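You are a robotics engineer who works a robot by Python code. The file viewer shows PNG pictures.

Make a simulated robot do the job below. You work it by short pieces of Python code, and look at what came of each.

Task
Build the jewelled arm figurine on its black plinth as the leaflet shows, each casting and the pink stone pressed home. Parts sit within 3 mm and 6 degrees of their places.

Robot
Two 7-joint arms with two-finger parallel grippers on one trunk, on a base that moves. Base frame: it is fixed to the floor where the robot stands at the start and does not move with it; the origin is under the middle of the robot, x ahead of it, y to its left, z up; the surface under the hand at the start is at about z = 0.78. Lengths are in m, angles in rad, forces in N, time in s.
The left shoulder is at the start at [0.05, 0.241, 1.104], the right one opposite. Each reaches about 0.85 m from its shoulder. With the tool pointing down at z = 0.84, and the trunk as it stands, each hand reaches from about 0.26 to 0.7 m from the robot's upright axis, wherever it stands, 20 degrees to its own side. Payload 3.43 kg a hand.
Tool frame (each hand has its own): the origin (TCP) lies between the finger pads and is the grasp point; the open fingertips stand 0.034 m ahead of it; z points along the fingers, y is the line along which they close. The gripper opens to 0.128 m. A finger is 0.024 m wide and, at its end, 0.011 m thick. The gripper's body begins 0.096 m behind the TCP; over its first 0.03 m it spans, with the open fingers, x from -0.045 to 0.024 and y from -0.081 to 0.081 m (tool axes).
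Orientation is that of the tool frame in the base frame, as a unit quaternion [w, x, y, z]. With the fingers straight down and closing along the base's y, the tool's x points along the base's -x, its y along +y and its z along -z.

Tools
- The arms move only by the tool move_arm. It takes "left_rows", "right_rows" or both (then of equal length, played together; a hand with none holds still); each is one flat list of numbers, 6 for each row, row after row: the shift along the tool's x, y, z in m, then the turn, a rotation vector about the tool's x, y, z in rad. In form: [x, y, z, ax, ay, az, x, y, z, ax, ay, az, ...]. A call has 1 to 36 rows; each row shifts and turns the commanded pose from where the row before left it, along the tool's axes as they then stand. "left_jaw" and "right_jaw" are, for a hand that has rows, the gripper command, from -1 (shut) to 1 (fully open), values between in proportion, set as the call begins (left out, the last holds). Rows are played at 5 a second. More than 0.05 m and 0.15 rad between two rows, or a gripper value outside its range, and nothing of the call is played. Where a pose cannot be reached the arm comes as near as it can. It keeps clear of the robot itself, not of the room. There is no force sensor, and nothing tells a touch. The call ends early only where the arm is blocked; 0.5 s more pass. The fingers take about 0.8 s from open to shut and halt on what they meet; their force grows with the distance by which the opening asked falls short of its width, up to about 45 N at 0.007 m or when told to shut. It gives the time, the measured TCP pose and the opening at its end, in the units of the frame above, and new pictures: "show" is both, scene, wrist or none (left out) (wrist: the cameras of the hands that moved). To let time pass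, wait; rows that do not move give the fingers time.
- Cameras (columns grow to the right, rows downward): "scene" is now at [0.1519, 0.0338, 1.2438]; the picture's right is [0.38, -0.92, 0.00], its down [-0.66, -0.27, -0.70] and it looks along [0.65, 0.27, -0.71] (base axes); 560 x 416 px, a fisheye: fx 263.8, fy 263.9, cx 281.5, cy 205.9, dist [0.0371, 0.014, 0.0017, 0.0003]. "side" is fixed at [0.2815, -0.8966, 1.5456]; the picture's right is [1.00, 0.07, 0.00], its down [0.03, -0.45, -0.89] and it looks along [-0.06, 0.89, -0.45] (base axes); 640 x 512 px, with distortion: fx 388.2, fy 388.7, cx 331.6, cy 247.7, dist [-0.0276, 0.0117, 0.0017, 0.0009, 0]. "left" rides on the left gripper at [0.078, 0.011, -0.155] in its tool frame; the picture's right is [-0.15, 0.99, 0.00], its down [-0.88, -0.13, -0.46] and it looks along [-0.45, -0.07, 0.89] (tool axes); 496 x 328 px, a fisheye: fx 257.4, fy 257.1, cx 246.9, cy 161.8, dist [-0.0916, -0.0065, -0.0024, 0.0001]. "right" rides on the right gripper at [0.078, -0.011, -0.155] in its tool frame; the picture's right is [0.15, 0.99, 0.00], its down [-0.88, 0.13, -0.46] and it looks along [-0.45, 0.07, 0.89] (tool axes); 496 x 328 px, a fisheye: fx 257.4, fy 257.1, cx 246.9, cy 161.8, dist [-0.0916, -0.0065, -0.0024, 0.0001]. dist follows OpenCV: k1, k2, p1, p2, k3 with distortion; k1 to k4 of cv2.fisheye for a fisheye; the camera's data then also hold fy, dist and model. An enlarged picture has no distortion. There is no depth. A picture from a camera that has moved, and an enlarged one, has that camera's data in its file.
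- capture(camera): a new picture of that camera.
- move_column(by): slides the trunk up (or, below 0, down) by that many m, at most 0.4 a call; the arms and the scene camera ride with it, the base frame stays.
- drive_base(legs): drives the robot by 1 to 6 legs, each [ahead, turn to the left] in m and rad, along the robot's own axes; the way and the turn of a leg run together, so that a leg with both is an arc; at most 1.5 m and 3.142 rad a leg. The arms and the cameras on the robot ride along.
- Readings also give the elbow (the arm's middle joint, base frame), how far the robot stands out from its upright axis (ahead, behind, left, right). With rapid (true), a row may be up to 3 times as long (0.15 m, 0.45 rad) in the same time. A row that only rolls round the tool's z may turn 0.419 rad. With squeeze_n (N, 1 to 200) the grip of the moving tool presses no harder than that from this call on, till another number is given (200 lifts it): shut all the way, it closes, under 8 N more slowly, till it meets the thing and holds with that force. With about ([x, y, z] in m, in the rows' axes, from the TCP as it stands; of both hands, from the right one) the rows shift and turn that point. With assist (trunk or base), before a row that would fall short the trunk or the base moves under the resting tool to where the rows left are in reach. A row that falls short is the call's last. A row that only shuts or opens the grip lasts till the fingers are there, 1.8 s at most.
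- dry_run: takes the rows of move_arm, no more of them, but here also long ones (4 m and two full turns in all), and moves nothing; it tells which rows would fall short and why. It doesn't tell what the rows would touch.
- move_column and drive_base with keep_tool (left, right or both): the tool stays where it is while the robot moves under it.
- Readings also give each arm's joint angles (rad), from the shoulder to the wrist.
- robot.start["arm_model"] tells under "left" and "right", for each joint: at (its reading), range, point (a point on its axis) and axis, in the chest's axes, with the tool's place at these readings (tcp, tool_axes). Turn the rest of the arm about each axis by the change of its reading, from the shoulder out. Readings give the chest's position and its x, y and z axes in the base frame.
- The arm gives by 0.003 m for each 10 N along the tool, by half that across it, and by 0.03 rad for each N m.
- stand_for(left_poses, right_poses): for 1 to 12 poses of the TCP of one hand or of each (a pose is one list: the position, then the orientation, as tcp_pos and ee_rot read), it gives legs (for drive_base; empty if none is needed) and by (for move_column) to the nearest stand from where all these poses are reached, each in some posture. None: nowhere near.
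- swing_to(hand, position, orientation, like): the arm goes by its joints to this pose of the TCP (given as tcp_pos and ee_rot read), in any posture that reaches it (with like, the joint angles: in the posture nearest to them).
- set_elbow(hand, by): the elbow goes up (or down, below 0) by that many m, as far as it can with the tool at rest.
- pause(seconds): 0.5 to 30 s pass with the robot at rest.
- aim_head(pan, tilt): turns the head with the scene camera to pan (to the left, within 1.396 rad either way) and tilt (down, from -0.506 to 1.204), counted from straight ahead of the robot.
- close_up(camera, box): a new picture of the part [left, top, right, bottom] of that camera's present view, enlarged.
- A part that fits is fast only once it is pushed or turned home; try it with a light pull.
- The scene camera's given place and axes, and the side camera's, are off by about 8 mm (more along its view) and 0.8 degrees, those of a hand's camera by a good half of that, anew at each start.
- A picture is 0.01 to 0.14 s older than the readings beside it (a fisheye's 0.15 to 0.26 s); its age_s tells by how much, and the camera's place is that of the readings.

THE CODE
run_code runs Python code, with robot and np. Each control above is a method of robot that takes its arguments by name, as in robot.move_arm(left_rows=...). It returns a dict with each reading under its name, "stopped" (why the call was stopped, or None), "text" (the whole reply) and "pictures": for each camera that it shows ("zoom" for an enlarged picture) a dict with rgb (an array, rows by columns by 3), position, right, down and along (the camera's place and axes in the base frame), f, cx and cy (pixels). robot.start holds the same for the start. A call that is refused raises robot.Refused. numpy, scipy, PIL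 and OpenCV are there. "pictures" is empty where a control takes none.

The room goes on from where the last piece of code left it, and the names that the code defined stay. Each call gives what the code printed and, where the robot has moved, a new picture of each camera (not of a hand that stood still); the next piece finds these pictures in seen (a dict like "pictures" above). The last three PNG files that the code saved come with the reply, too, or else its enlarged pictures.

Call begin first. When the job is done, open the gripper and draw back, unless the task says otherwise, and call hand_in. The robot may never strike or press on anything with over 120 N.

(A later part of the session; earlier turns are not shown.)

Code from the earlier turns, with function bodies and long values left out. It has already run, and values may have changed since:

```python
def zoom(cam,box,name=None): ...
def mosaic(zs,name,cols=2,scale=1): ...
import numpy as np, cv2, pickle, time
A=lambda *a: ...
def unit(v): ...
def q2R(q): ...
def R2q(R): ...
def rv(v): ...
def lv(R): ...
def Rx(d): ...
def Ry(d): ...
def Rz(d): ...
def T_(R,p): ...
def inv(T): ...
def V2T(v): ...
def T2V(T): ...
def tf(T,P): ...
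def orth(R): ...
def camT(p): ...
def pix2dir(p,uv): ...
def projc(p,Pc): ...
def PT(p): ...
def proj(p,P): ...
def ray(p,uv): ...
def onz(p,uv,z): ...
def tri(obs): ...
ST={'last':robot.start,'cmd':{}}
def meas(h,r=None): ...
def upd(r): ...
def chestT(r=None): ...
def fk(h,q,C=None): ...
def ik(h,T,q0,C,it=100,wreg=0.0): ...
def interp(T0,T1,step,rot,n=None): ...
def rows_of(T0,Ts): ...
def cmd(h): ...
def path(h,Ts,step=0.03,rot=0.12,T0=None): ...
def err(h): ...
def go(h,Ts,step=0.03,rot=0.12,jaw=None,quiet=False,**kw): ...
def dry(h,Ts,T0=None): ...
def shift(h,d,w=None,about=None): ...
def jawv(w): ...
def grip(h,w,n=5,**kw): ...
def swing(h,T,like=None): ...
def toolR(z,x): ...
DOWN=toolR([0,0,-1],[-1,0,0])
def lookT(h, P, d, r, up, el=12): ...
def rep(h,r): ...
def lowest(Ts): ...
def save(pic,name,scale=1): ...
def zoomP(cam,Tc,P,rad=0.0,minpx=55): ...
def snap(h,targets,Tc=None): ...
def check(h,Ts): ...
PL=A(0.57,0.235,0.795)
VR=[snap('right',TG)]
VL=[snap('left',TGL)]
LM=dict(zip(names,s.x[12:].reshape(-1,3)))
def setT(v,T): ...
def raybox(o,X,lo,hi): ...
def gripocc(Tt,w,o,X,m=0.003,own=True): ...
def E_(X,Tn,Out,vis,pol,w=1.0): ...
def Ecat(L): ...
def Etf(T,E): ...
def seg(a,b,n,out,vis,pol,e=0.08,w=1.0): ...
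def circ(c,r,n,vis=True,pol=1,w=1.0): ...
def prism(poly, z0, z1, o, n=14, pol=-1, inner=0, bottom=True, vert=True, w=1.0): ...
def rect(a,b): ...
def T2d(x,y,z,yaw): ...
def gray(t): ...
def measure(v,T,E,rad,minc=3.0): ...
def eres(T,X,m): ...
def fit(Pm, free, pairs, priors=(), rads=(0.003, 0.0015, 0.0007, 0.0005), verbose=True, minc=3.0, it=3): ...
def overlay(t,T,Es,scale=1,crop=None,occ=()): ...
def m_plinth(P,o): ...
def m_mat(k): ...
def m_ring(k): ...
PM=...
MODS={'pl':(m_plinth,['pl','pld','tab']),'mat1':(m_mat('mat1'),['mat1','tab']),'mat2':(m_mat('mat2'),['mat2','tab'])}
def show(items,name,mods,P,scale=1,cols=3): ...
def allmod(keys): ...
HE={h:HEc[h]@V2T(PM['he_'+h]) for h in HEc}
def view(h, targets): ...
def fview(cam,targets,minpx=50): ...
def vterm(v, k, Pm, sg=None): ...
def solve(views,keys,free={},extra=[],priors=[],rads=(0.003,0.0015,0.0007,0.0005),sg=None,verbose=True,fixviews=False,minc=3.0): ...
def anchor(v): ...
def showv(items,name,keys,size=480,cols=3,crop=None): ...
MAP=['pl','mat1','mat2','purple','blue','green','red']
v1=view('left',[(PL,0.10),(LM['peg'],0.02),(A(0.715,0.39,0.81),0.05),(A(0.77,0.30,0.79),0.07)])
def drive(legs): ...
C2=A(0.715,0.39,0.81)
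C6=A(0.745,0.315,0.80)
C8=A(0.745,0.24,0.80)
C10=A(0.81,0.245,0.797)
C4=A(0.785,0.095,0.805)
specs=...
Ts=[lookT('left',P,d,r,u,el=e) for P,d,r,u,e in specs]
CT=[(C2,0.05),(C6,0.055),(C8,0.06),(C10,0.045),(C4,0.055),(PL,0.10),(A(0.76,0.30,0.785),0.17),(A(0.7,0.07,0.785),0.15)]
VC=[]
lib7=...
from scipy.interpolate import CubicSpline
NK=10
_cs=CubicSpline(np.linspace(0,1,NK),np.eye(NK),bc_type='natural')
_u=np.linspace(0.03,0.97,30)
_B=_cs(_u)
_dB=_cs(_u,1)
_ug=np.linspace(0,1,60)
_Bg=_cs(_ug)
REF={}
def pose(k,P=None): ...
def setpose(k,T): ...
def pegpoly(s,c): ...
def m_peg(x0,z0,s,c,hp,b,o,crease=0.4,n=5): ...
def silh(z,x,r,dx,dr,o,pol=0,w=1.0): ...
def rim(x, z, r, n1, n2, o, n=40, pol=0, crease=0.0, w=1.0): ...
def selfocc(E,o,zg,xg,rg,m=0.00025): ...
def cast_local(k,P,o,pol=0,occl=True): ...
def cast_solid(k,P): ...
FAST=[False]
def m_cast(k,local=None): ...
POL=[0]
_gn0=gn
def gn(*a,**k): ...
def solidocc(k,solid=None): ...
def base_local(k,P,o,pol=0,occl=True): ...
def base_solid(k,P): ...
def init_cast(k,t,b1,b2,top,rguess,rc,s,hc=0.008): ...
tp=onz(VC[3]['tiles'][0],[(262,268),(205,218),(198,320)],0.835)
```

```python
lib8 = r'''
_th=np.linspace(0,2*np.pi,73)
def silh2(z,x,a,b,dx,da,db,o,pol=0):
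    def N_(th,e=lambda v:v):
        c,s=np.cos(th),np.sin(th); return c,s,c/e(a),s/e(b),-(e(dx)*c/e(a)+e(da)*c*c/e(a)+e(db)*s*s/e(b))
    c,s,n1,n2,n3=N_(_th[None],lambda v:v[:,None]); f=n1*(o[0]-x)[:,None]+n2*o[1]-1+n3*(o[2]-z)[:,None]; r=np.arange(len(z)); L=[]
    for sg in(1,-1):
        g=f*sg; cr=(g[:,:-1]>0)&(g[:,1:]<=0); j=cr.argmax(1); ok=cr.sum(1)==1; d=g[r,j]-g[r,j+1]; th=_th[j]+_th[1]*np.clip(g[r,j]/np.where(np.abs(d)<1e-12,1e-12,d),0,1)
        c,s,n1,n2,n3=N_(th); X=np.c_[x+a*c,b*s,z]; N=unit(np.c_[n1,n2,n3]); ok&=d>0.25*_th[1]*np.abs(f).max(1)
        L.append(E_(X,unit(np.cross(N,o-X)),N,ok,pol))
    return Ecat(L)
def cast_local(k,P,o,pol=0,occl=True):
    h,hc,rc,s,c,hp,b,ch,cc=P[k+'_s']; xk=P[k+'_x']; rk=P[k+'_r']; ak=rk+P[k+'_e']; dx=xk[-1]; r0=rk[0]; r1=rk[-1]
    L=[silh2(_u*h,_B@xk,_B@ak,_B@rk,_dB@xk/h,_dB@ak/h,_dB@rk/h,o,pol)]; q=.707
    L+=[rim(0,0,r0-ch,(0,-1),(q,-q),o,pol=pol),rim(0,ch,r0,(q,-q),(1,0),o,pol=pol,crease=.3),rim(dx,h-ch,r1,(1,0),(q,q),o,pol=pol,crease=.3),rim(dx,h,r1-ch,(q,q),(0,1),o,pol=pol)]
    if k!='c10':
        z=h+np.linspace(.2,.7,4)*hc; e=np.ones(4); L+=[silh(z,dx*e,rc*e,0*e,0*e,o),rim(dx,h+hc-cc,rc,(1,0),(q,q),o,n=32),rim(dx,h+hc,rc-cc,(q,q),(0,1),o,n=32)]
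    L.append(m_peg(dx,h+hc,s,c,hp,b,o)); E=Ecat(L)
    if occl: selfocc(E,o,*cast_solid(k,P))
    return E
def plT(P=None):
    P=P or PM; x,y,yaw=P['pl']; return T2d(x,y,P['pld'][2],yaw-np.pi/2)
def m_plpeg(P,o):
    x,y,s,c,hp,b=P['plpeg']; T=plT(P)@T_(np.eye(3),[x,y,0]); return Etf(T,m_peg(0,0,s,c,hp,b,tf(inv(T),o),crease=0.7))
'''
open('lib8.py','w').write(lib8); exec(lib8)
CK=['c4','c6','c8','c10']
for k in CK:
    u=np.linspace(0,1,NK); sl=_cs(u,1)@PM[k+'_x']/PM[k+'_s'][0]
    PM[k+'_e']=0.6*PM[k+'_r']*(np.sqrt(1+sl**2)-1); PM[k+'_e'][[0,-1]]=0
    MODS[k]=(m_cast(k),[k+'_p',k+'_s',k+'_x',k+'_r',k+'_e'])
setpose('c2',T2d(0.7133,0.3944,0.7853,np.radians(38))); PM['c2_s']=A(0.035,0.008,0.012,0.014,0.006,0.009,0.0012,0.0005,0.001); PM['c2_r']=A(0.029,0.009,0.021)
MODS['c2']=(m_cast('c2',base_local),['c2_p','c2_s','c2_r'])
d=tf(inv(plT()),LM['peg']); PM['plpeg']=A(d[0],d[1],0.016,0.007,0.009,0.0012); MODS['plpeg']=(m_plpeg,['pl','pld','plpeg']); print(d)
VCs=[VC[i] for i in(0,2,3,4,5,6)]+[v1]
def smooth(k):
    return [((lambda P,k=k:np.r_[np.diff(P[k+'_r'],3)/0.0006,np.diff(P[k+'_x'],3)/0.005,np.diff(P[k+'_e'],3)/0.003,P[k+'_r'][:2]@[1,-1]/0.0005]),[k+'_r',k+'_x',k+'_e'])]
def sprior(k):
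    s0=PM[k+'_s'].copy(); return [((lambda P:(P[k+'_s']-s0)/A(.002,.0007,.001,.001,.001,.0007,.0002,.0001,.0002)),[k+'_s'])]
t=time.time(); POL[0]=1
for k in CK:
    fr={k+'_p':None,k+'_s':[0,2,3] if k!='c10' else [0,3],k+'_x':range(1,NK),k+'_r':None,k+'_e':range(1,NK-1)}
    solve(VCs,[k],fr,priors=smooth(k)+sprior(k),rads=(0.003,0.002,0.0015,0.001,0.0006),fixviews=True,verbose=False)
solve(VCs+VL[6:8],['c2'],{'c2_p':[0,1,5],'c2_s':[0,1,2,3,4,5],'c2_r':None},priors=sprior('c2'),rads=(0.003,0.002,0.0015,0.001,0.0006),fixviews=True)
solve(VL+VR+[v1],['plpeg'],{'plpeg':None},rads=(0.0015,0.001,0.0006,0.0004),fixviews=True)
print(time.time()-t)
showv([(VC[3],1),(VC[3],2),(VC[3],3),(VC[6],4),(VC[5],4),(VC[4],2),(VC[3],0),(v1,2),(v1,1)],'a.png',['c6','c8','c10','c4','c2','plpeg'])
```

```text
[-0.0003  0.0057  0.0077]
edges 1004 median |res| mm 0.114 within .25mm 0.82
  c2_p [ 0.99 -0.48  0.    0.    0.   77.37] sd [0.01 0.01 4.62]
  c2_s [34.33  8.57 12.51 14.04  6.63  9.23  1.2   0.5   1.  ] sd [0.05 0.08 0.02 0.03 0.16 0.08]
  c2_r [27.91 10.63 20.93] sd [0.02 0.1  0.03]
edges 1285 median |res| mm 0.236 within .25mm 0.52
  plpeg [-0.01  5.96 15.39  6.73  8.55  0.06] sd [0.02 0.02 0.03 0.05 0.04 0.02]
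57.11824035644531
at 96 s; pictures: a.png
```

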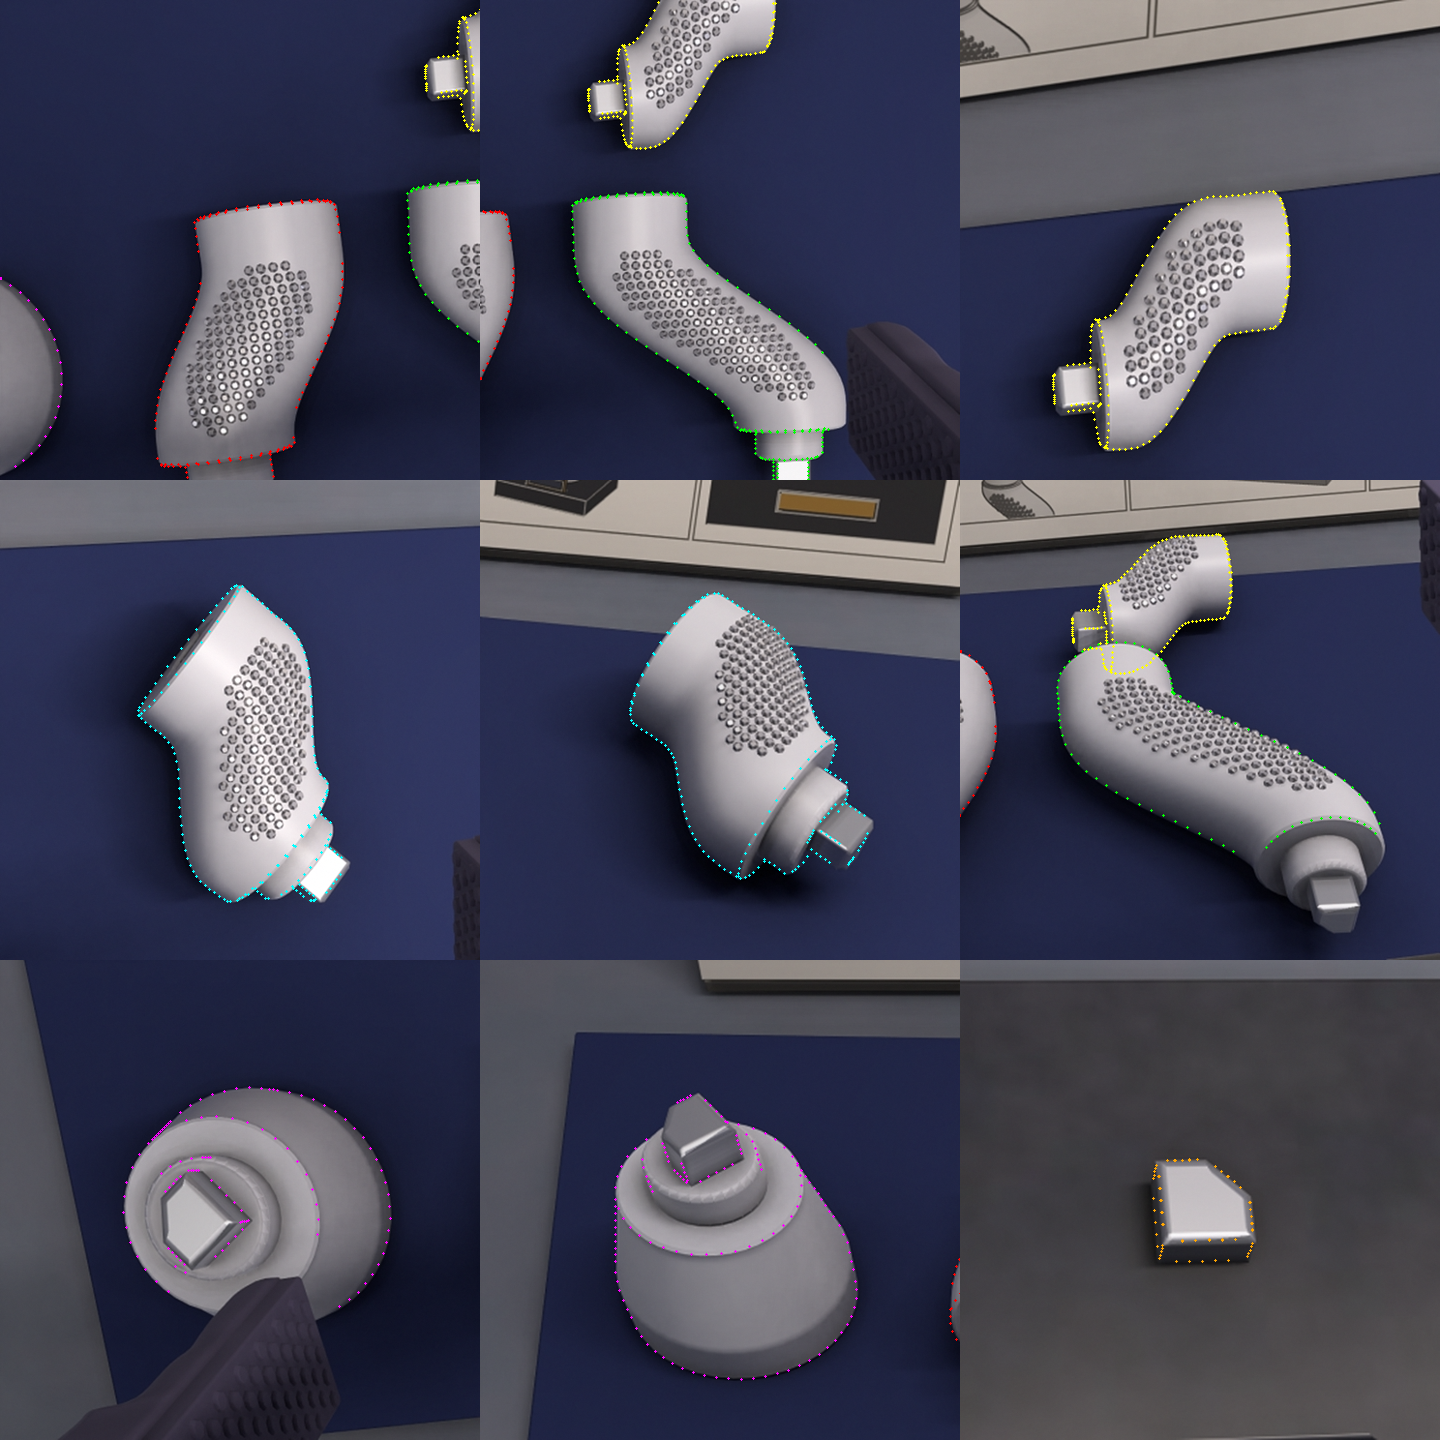

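```python
t=time.time()
def m_plpeg(P,o):
    x,y,s,c,hp,b=P['plpeg']; T=plT(P)@T_(np.eye(3),[x,y,0]); return Etf(T,m_peg(0,0,s,c,hp,b,tf(inv(T),o),crease=0.4))
MODS['plpeg']=(m_plpeg,['pl','pld','plpeg'])
PM['plpeg']=A(0,0.006,0.016,0.007,0.009,0.0012)
solve(VL+VR+[v1],['plpeg'],{'plpeg':[0,1,2,3,4]},rads=(0.0006,0.0004),fixviews=True)
POL[0]=1
setT(VC[1],VC[1]['tool0']@HE['left'])
solve(VC,['c2']+CK+['pl','mat1'],rads=(0.002,0.001,0.0006))
fr={};pr=[]
for k in CK:
    fr.update({k+'_p':None,k+'_s':[0,1,2,3,4,5] if k!='c10' else [0,3,4,5],k+'_x':range(1,NK),k+'_r':None,k+'_e':range(1,NK-1)}); pr+=smooth(k)+sprior(k)
fr.update({'c2_p':[0,1,5],'c2_s':[0,1,2,3,4,5],'c2_r':None}); pr+=sprior('c2')
solve(VC+[v1],['c2']+CK+MAP,fr,priors=pr,rads=(0.001,0.0006,0.0004))
print(time.time()-t)
```

```text
edges 648 median |res| mm 0.175 within .25mm 0.62
  plpeg [ 0.01  5.83 15.69  7.1   9.53  1.2 ] sd [0.03 0.03 0.04 0.07 0.05]
edges 4840 median |res| mm 0.093 within .25mm 0.78
 view 0 left vs reading [ 0.  -0.  -2.  -0.3 -2.3  0.6] sd [0.06 0.03 0.07 0.18 0.25 0.16]
 view 1 left vs reading [ -1.6   1.4   1.1   2.5  10.2 -15.1] sd [0.05 0.04 0.04 0.26 0.35 0.12]
 view 2 left vs reading [-0.   1.9 -0.4  2.9 -2.7  0.1] sd [0.08 0.08 0.07 0.5  0.45 0.25]
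 view 3 left vs reading [ 0.1 -0.8 -0.3  2.8 -1.1 -1.9] sd [0.07 0.04 0.04 0.29 0.57 0.12]
 view 4 left vs reading [ 0.2 -0.6  1.3  3.4 -4.   1.3] sd [0.08 0.07 0.09 0.41 0.52 0.31]
 view 5 left vs reading [ 1.4 -0.5  0.5  2.2 -3.8  3.3] sd [0.07 0.06 0.06 0.35 0.51 0.28]
 view 6 left vs reading [ 1.4  1.2  0.2 -0.3  5.5 -1.1] sd [0.08 0.04 0.05 0.32 0.62 0.24]
edges 6461 median |res| mm 0.064 within .25mm 0.85
 view 0 left vs reading [-0.2 -0.1 -1.8 -0.2 -1.4  0.8] sd [0.06 0.04 0.07 0.17 0.23 0.15]
 view 1 left vs reading [ -1.7   1.4   1.2   2.7  10.4 -15.5] sd [0.05 0.05 0.04 0.22 0.24 0.13]
 view 2 left vs reading [-0.5  1.4  0.5 -0.5  0.  -1.8] sd [0.08 0.08 0.07 0.47 0.35 0.27]
 view 3 left vs reading [ 0.1 -1.  -0.1  1.3 -1.3 -2.1] sd [0.07 0.05 0.04 0.23 0.53 0.15]
 view 4 left vs reading [ 0.5 -0.5  1.7  4.3 -6.   0.7] sd [0.07 0.07 0.08 0.35 0.45 0.25]
 view 5 left vs reading [ 1.3 -0.2  0.8  3.7 -3.6  4. ] sd [0.07 0.06 0.07 0.33 0.39 0.22]
 view 6 left vs reading [ 1.3  1.1  0.1 -1.1  6.2 -1. ] sd [0.08 0.05 0.05 0.24 0.51 0.23]
 view 7 left vs reading [ 0.3 -0.7  0.8  1.  -1.7 -0.8] sd [0.09 0.08 0.09 0.36 0.36 0.24]
  c4_p [  0.18   1.04  -0.53   2.24 -31.57   0.3 ] sd [0.08 0.07 0.04 1.35 1.35 3.19]
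  c4_s [46.18  8.41 12.04 12.38  5.86  9.1   1.2   0.5   1.  ] sd [0.05 0.04 0.03 0.07 0.24 0.05]
  c4_x [ 0.    0.08  0.09  1.45  4.97  9.52 14.56 18.78 21.56 22.11] sd [0.07 0.06 0.07 0.08 0.08 0.08 0.08 0.08 0.07]
  c4_r [18.83 19.02 19.06 19.18 19.26 19.32 19.3  19.27 19.12 18.93] sd [0.04 0.09 0.08 0.09 0.1  0.1  0.1  0.1  0.09 0.05]
  c4_e [0.   0.12 0.03 1.56 3.92 5.16 4.75 2.97 0.69 0.  ] sd [0.14 0.13 0.15 0.16 0.18 0.18 0.17 0.15]
  c6_p [  0.18   1.04  -0.34  -4.85   4.81 -10.65] sd [0.04 0.05 0.04 1.72 1.1  4.27]
  c6_s [56.17  8.58 10.5  10.94  3.84  8.44  1.2   0.5   1.  ] sd [0.04 0.06 0.02 0.05 0.44 0.09]
  c6_x [ 0.    0.    0.21  1.84  4.81  8.48 12.26 15.46 17.59 18.08] sd [0.04 0.04 0.04 0.05 0.05 0.05 0.06 0.06 0.06]
  c6_r [16.92 16.97 17.07 17.24 17.33 17.22 17.05 17.   17.01 16.94] sd [0.03 0.16 0.15 0.15 0.16 0.15 0.15 0.15 0.16 0.03]
  c6_e [0.   0.1  0.09 0.73 1.48 2.02 1.98 1.27 0.35 0.  ] sd [0.18 0.17 0.18 0.19 0.19 0.18 0.18 0.18]
  c8_p [ 0.28  1.02 -0.23 -6.02  1.66  4.01] sd [0.04 0.06 0.04 2.17 1.5  2.76]
  c8_s [62.48  8.41  9.    8.96  3.37  8.85  1.2   0.5   1.  ] sd [0.07 0.04 0.03 0.07 0.19 0.06]
  c8_x [ -0.     0.02  -0.71  -4.98 -11.94 -20.37 -28.94 -36.17 -40.94 -42.01] sd [0.04 0.04 0.06 0.07 0.08 0.08 0.09 0.08 0.09]
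  c8_r [14.91 15.07 15.25 15.24 15.01 14.92 14.95 14.98 14.99 14.7 ] sd [0.03 0.18 0.15 0.13 0.12 0.12 0.12 0.12 0.15 0.05]
  c8_e [0.   0.01 0.51 3.42 5.95 7.04 6.28 4.06 1.17 0.  ] sd [0.19 0.18 0.17 0.17 0.17 0.17 0.17 0.18]
  c10_p [  0.56   1.4    1.32   2.07 -33.07  -7.17] sd [0.04 0.05 0.04 1.54 1.44 2.7 ]
  c10_s [38.08  0.    6.    8.07  3.34  9.09  1.2   0.5   1.  ] sd [0.04 0.03 0.17 0.03]
  c10_x [ -0.    -0.03  -0.03  -0.6   -3.46  -7.77 -12.61 -16.89 -19.59 -19.99] sd [0.05 0.04 0.05 0.05 0.05 0.06 0.06 0.06 0.06]
  c10_r [12.35 12.51 12.55 12.61 12.61 12.53 12.61 12.74 12.71 12.43] sd [0.03 0.07 0.07 0.08 0.11 0.14 0.17 0.17 0.13 0.03]
  c10_e [ 0.    0.02 -0.07  0.67  2.95  4.49  4.37  2.66  0.44  0.  ] sd [0.09 0.09 0.11 0.15 0.19 0.22 0.2  0.16]
  c2_p [ 1.07 -0.51  0.    0.    0.   82.11] sd [0.03 0.03 4.11]
  c2_s [34.15  8.55 12.58 14.02  6.54  9.26  1.2   0.5   1.  ] sd [0.06 0.08 0.02 0.03 0.15 0.08]
  c2_r [27.93 10.37 20.92] sd [0.02 0.11 0.03]
58.397472620010376
at 96 s; pictures: none, as the robot has not moved
```

```python
_view0=view
def view(h,targets,wait=0.6):
    if wait: upd(robot.pause(seconds=wait))
    return _view0(h,targets)
def padE(w):
    L=[]
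    for s in(-1,1):
        y=s*w/2
        L+=[seg([.012,y,-.03],[.012,y,.034],16,[1,0,0],True,0,e=0.0),seg([-.012,y,-.03],[-.012,y,.034],16,[-1,0,0],True,0,e=0.0),seg([-.012,y,.034],[.012,y,.034],9,[0,0,1],True,0,e=0),seg([.012,y,.034],[.012,y+s*.011,.034],5,[0,0,1],True,0,e=0)]
    return Ecat(L)
ims=[]
for h in('left','right'):
    for s in(-1,1):
        z=zoomP(h,HE[h],[0,s*0.068,0.02],0.028); ims.append(overlay(z,HE[h],[padE(0.1279)],1.3))
mosaic(ims,'a.png')
for k,ri in dict(purple=.0098,blue=.0133,green=.0113,red=.0127).items():
    PM[k+'_i']=A(ri,0.0008)
    def mi(P,o,k=k):
        x,y,z,R=P[k]; ri,c=P[k+'_i']; E=circ([x,y,z-c],ri,40); E[3]=((o-E[0])*E[2]).sum(1)>0.01; E[4]=np.full(40,-1); return E
    MODS[k+'_i']=(mi,[k,k+'_i'])
    solve([VR[i] for i in(0,3,4,7,8)]+[VL[3]],[k+'_i'],{k+'_i':[0]},rads=(0.0012,0.0006,0.0004),fixviews=True)
showv([(VR[4],1,(PM['blue'][:3],0.03)),(VR[0],1,(PM['purple'][:3],0.025)),(VR[5],2,(PM['red'][:3],0.03))],'b.png',['purple','blue','red','purple_i','blue_i','red_i'])
```

```text
edges 78 median |res| mm 0.113 within .25mm 0.86
  purple_i [9.72 0.8 ] sd [0.03]
edges 102 median |res| mm 0.169 within .25mm 0.88
  blue_i [13.71  0.8 ] sd [0.02]
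edges 102 median |res| mm 0.102 within .25mm 0.77
  green_i [11.32  0.8 ] sd [0.03]
edges 111 median |res| mm 0.041 within .25mm 1.00
  red_i [12.45  0.8 ] sd [0.02]
at 96 s; pictures: a.png, b.png
```

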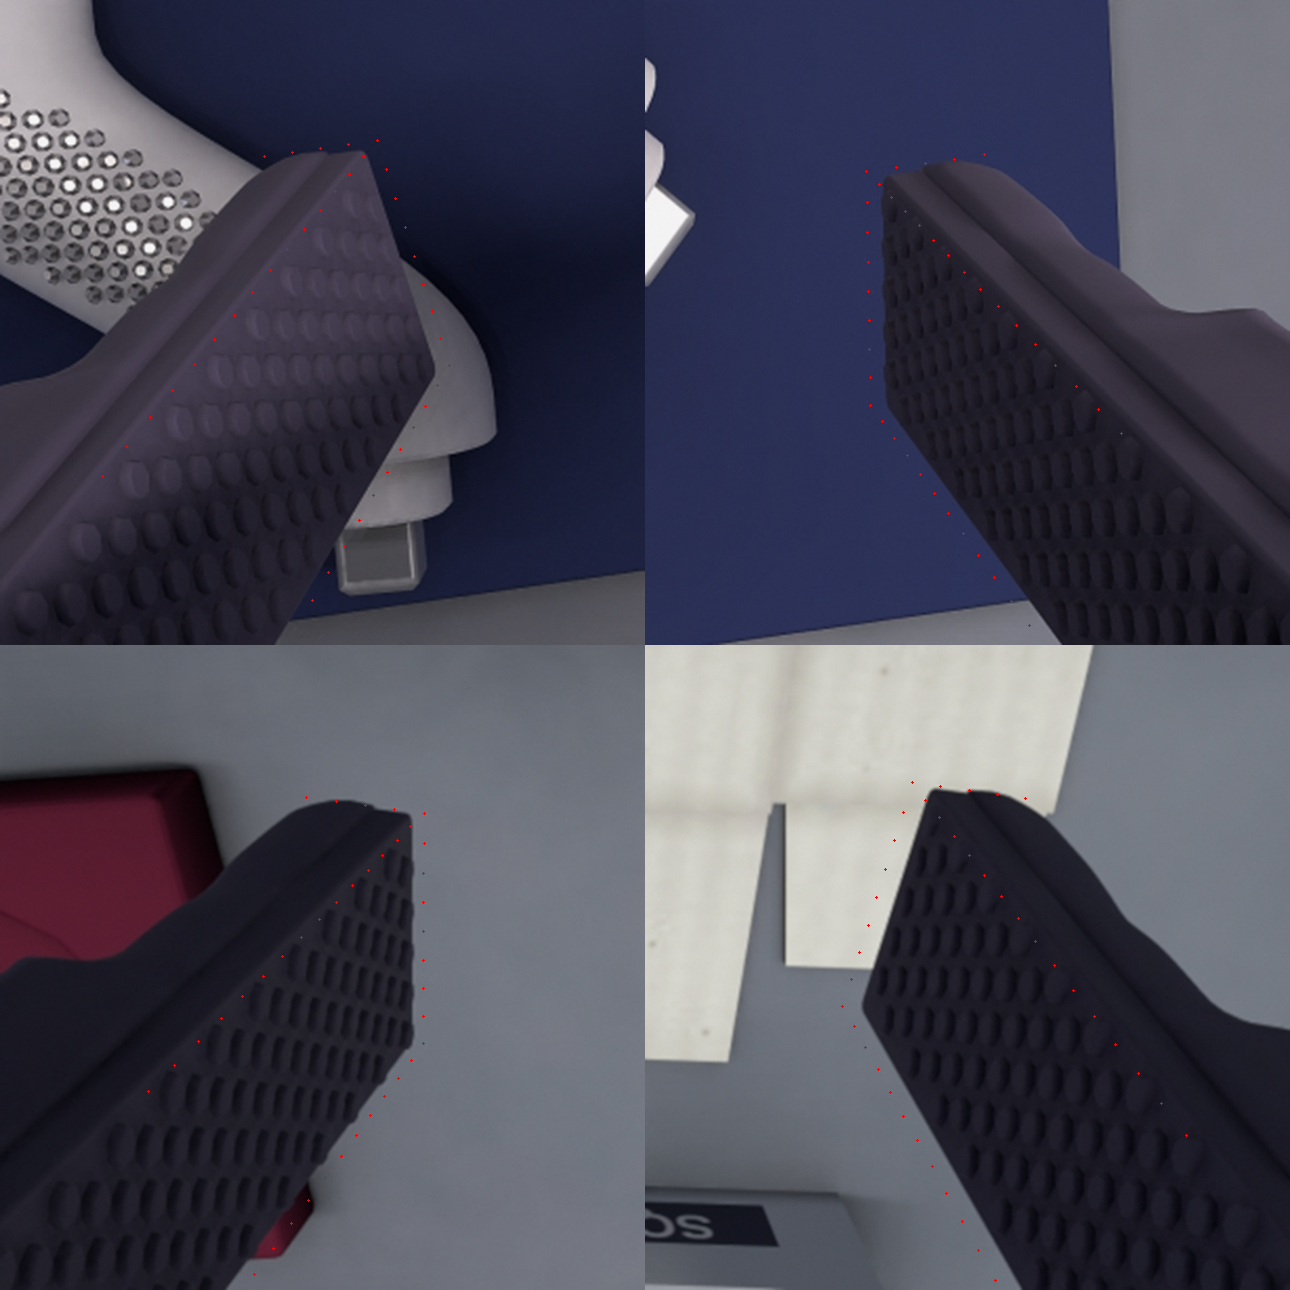

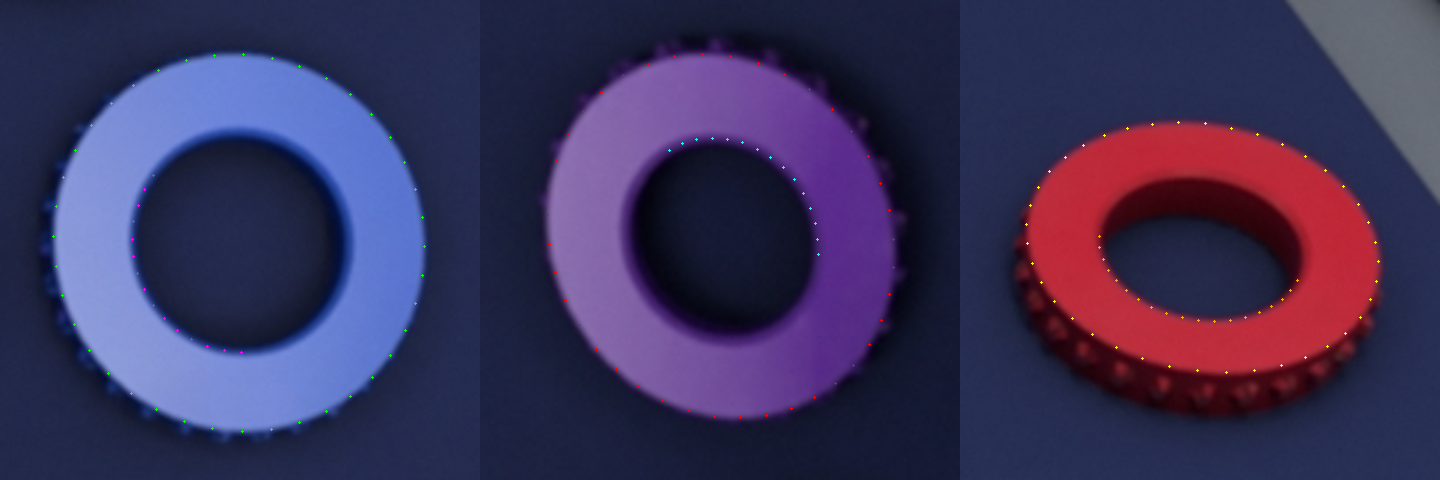

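```python
def yawof(R): return np.degrees(np.arctan2(R[1,0],R[0,0]))
def DT(psi,p): return T_(Rz(psi)@DOWN,p)
def persist():
    pickle.dump(dict(PM=PM,REF=REF,HE=HE),open('state.pkl','wb'))
persist()
Tc2=pose('c2'); psi=yawof(Tc2); print(Tc2[:3,3],psi)
pk=Tc2[:3,3]+[0,0,0.0427]
Tp=[DT(-170,[0.70,0.2,0.95]),DT(-70,[0.69,0.3,0.95]),DT(psi,[pk[0],pk[1],0.93]),DT(psi,pk+[0,0,0.034+0.025])]
check('left',Tp)
go('left',Tp,jaw=jawv(0.045))
v=view('left',[(C2,0.05),(pk,0.025),(PL,0.10),(A(0.76,0.36,0.785),0.12),(A(0.7,0.15,0.785),0.15)])
POL[0]=0
solve([v],['c2','c6','c8','pl','mat2','mat1']); anchor(v)
showv([(v,0),(v,1),(v,3)],'a.png',['c2','c6','pl','mat2'])
```

```text
[0.7145 0.3947 0.7853] 42.70456524659358
[0.7  0.2  0.95] low 0.869 [ 1.91  0.59 -1.84  1.41  1.86 -1.54 -2.19] 0.0
[0.69 0.3  0.95] low 0.916 [ 2.03  0.79 -2.01  1.46  1.9  -1.51 -0.64] 0.0
[0.7145 0.3947 0.93  ] low 0.896 [ 2.05  0.82 -2.2   1.22  1.97 -1.44  1.02] 0.0
[0.7145 0.3947 0.887 ] low 0.853 [ 1.98  0.83 -2.22  1.24  1.95 -1.35  1.03] 0.0
every row is in reach
left at [0.7153 0.3945 0.8867] err [ 0.85 -0.16 -0.3  -0.13 -0.3   0.11] w 0.0446
edges 668 median |res| mm 0.098 within .25mm 0.84
 view 0 left vs reading [-1.4 -0.2  0.2  0.4 -0.5  0.4] sd [0.05 0.03 0.06 0.28 0.43 0.16]
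at 105 s; pictures: scene, left, side, a.png
```

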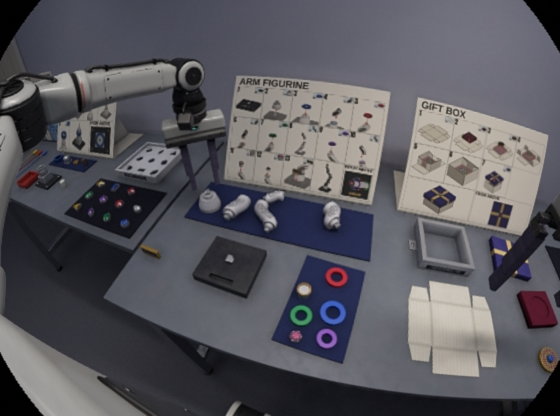

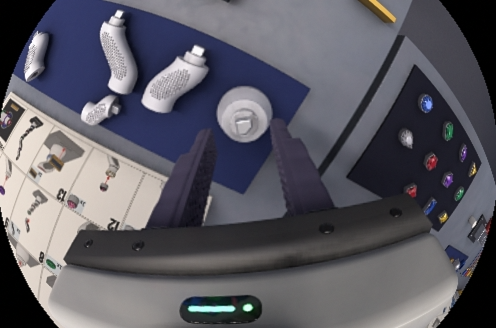

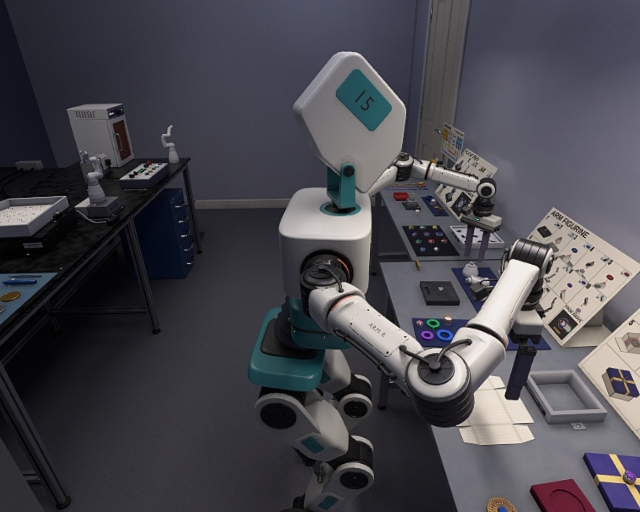

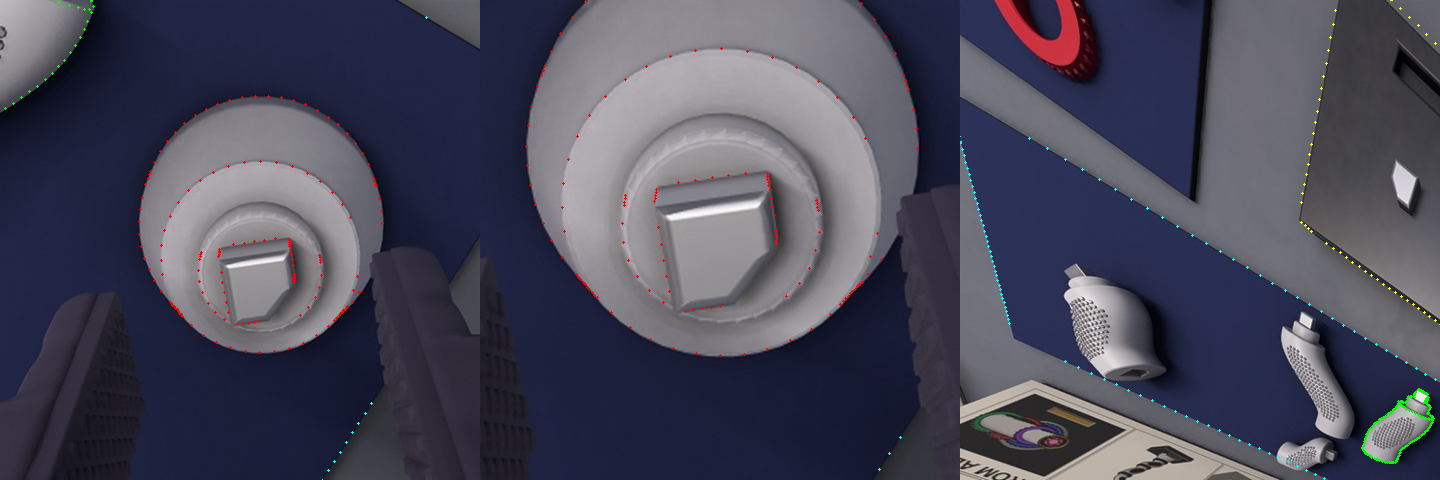

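```python
go('left',DT(psi,pk+[0,0,0.034+0.001]),step=0.008,jaw=jawv(0.03))
v=view('left',[(C2,0.05),(A(0.76,0.36,0.785),0.12)]); solve([v],['c2','c6','c8','pl','mat2']); print('tool',(v['T']@inv(HE['left']))[:3,3],'want',cmd('left')[:3,3])
grip('left',0.0,n=8,squeeze_n=45)
G=inv(v['T']@inv(HE['left']))@pose('c2')
go('left',shift('left',[0,0,0.04]),step=0.01)
v=view('left',[(meas('left')@G)[:3,3][None]+[[0,0,0.02]],0.045] and [((meas('left')@G)[:3,3]+[0,0,0.02],0.045),(A(0.76,0.36,0.785),0.12)])
setpose('c2',v['T']@inv(HE['left'])@G)
solve([v],['c2','c6','c8','pl','mat2'],{'c2_p':None},priors=[((lambda P:P['c2_p']/A(.001,.001,.001,.02,.02,.02)),['c2_p'])])
G=inv(v['T']@inv(HE['left']))@pose('c2'); print(G)
showv([(v,0),(v,1)],'a.png',['c2','c6','pl','mat2'])
```

```text
left at [0.7137 0.3919 0.864 ] err [-0.75 -2.76  1.    0.41  0.53  0.  ] w 0.0298
edges 371 median |res| mm 0.064 within .25mm 0.84
 view 0 left vs reading [-1.   0.7  0.9  1.9  0.2 -1. ] sd [0.07 0.05 0.09 0.69 0.92 0.44]
tool [0.714  0.3934 0.8632] want [0.7145 0.3947 0.863 ]
left width 0.0131 err [-0.55 -2.76  1.4   0.34  0.38  0.  ]
left at [0.7121 0.3951 0.906 ] err [-2.35  0.44  3.    0.34  0.38  0.11] w 0.0131
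edges 329 median |res| mm 0.059 within .25mm 0.82
 view 0 left vs reading [-0.8 -0.1  0.1  1.4 -0.2  0.6] sd [0.13 0.13 0.1  0.95 1.07 0.66]
  c2_p [ 0.51 -0.43  0.6  -4.68 -1.19 13.33] sd [ 0.1   0.09  0.42  7.87  3.58 17.89]
[[-0.9999  0.0129  0.0024 -0.001 ]
 [ 0.013   0.9999  0.0112 -0.0003]
 [-0.0023  0.0112 -0.9999  0.0772]
 [ 0.      0.      0.      1.    ]]
at 111 s; pictures: scene, left, side, a.png
```

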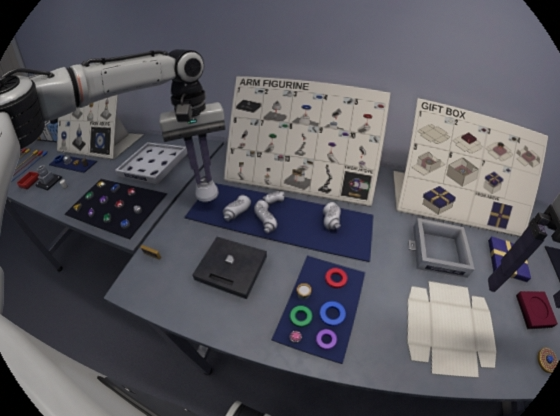

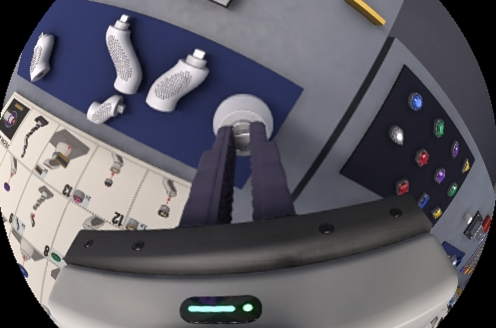

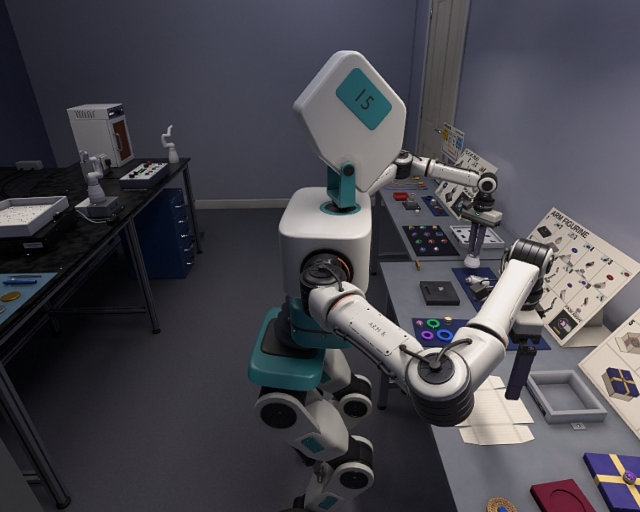

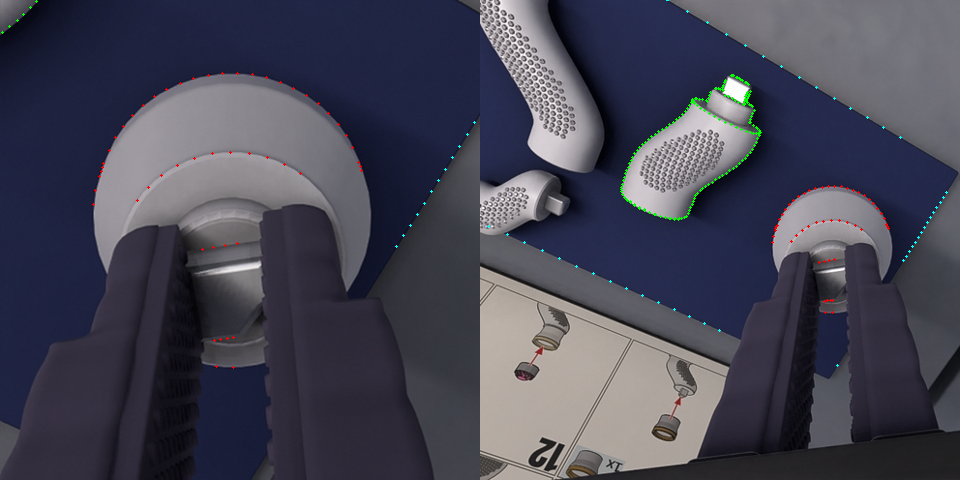

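```python
PEG0=tf(plT(),[PM['plpeg'][0],PM['plpeg'][1],0]); YAW0=yawof(plT()); print(PEG0,YAW0)
TRV=lookT('right',[0.578,0.25,0.85],(0.08,1,-0.25),0.33,(-1,0,0),el=16); print(TRV, TRV@HE['right'])
check('right',[T_(DOWN,[0.56,-0.12,0.98]),TRV])
Tl=[DT(0,[0.68,0.36,0.98]),DT(-86,[0.60,0.28,1.02]),T_(Rx(-22)@Rz(-86)@DOWN,[0.58,0.28,1.05])]
check('left',Tl)
```

```text
[0.5779 0.2499 0.8008] -86.34428488018465
[[-0.9823  0.1469 -0.1165  0.6117]
 [-0.0755  0.2586  0.963   0.0868]
 [ 0.1716  0.9547 -0.2429  0.8916]
 [ 0.      0.      0.      1.    ]] [[ 0.003   0.9392  0.3434  0.5532]
 [ 0.2452 -0.3336  0.9102 -0.0689]
 [ 0.9695  0.0815 -0.2313  0.9314]
 [ 0.      0.      0.      1.    ]]
[ 0.56 -0.12  0.98] low 0.944 [ 1.66  0.6  -1.31  1.94 -1.38  1.83 -1.77] 0.0
[0.6117 0.0868 0.8916] low 0.81 [ 0.82  0.45 -1.    1.57 -1.12  0.9  -2.56] 0.0
every row is in reach
[0.68 0.36 0.98] low 0.88 [ 2.09  0.9  -2.02  1.42  1.88 -1.6   0.45] 0.0
[0.6  0.28 1.02] low 0.949 [ 2.16  0.96 -1.84  1.8   1.94 -1.71 -0.68] 0.0
[0.58 0.28 1.05] low 0.992 [ 2.14  1.18 -1.75  1.78  2.17 -1.63 -0.82] 0.0
every row is in reach
at 111 s; pictures: scene, side
```

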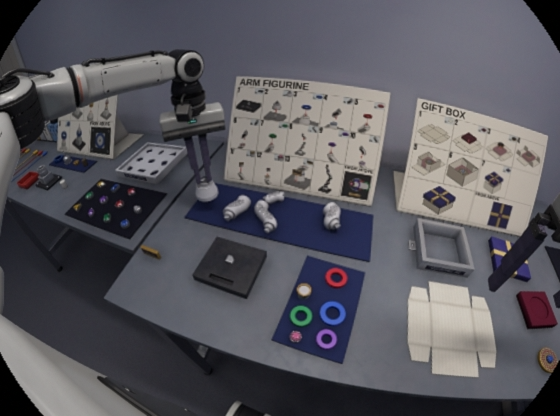

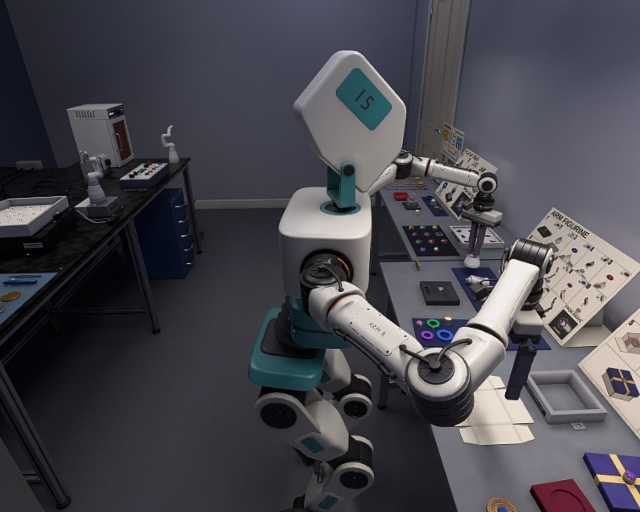

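```python
go('left',Tl)
TRV=lookT('right',[0.578,0.25,0.85],(0.08,1,-0.3),0.33,(-1,0,0),el=19)
go('right',T_(DOWN,[0.56,-0.12,0.98]),jaw=jawv(0.004))
go('right',interp(cmd('right'),TRV,1,1,n=2)[0]); print(ST['last']['right_elbow'])
go('right',TRV); print(ST['last']['right_elbow'],ST['last']['right_joint angles'])
pc=(meas('left')@G)[:3,3]
vr=view('right',[(pc,0.04),(PL,0.09),(A(0.56,0.08,0.79),0.1)])
vc=fview('scene',[(pc+[0,0,.02],0.05),(PL,0.09),(A(0.56,0.05,0.79),0.13)])
mosaic([vr['tiles'][0],vr['tiles'][1],vc['tiles'][0]],'a.png',cols=3)
```

```text
left at [0.5804 0.2804 1.0518] err [ 0.4   0.4   1.8   0.21  0.28 -0.09] w 0.0131
right at [ 0.5629 -0.1189  0.9796] err [ 2.9   1.1  -0.4  -0.34 -0.11 -0.11] w 0.003
right at [ 0.5909 -0.0193  0.9398] err [ 0.78 -2.18 -0.23 -0.   -0.05 -0.24] w 0.003
[0.4695, -0.4222, 1.0639]
right at [0.6215 0.0853 0.9003] err [ 1.26 -0.47  0.25  0.13 -0.11  0.07] w 0.003
[0.4485, -0.3732, 0.9417] [0.925, 0.496, -1.11, 1.611, -1.108, 0.798, -2.489]
at 122 s; pictures: scene, right, left, side, a.png
```

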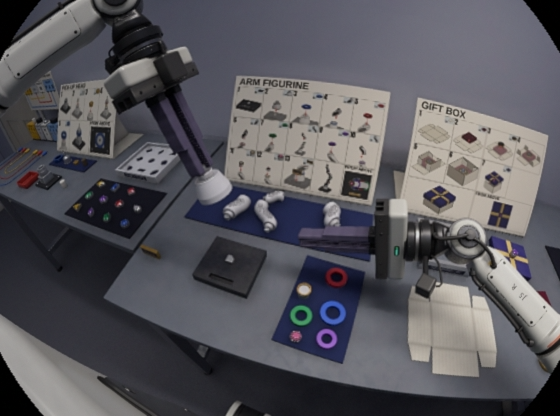

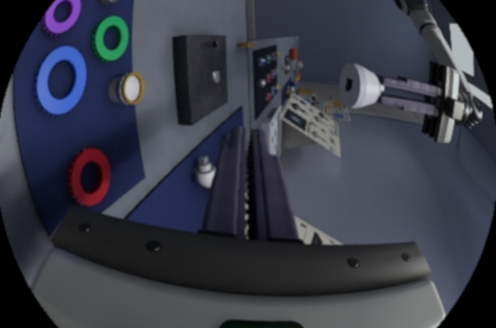

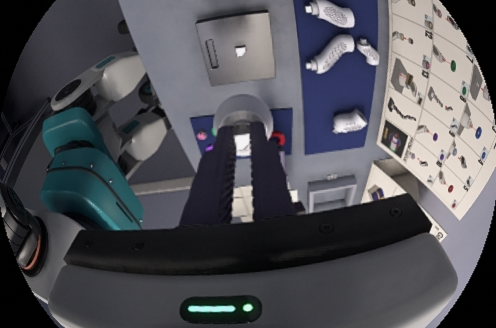

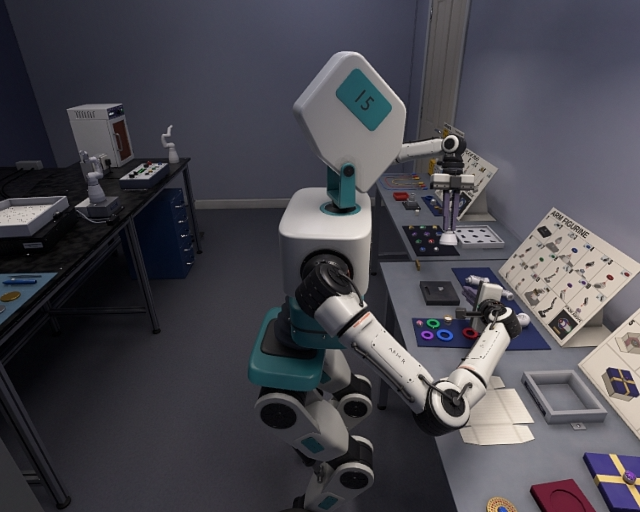

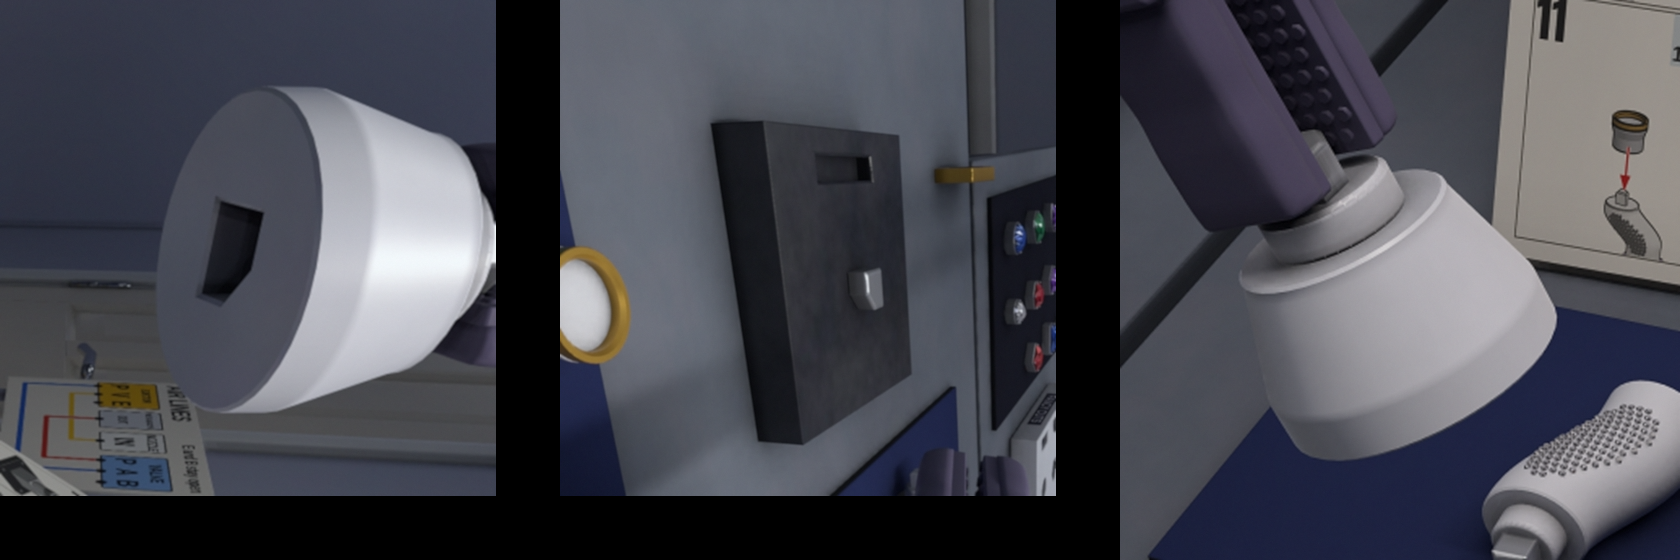

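```python
def m_sock(k):
    def m(P,o):
        T=pose(k,P); ol=tf(inv(T),o); s,c,ch=P[k+'_k']; p=pegpoly(s+2*ch,c+0.586*ch); p2=pegpoly(s,c); L=[]
        for i in range(5):
            j=(i+1)%5; t=unit(p[j]-p[i]); N=A(t[1],-t[0],0); near=(ol-[*p[i],0])@N>0; vis=ol[2]<-0.03
            flat=(ol-[*p[i],0])@(N+[0,0,1])>0
            L.append(seg([*p[i],0],[*p[j],0],6,N,vis and flat,-1,e=.2)); L.append(seg([*p2[i],ch],[*p2[j],ch],6,N,vis and not flat,-1 if near else 0,e=.2,w=.7))
        return Etf(T,Ecat(L))
    return m
PM['c2_k']=A(0.017,0.0073,0.001); MODS['c2k']=(m_sock('c2'),['c2_p','c2_k'])
vl=view('left',[(pc+[0,0,.02],0.045),(PL,0.09),(A(0.76,0.25,0.79),0.15)],wait=0)
solve([vl,vr,vc],MAP+['c6','c8'],verbose=False)
setpose('c2',vl['T']@inv(HE['left'])@G)
solve([vl,vr,vc],MAP+['c2','c2k'],{'c2_p':None,'c2_k':[0,1]},rads=(0.002,0.001,0.0006,0.0004))
G=inv(vl['T']@inv(HE['left']))@pose('c2'); print(G)
showv([(vr,0),(vc,0),(vl,0)],'a.png',['c2','c2k'])
```

```text
edges 1111 median |res| mm 0.081 within .25mm 0.89
 view 0 left vs reading [-1.5 -1.1 -0.5  1.   2.4  0.5] sd [0.1  0.12 0.14 0.41 0.37 0.32]
 view 1 right vs reading [-0.6  1.   0.6  0.5  0.5  0.1] sd [0.06 0.07 0.05 0.36 0.36 0.38]
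 view 2 scene [-0.3 -0.  -0.2  0.1  0.5 -0.3] sd [0.19 0.2  0.09 0.35 0.31 0.24]
  c2_p [  0.63   0.12  -0.8   -6.87  -7.18 -49.56] sd [ 0.08  0.09  0.06  2.07  1.53 11.89]
  c2_k [16.31  7.3   1.  ] sd [0.11 0.18]
[[-0.9992 -0.0377  0.0113 -0.0013]
 [-0.0375  0.9991  0.0174 -0.0002]
 [-0.012   0.017  -0.9998  0.0783]
 [ 0.      0.      0.      1.    ]]
at 122 s; pictures: a.png
```

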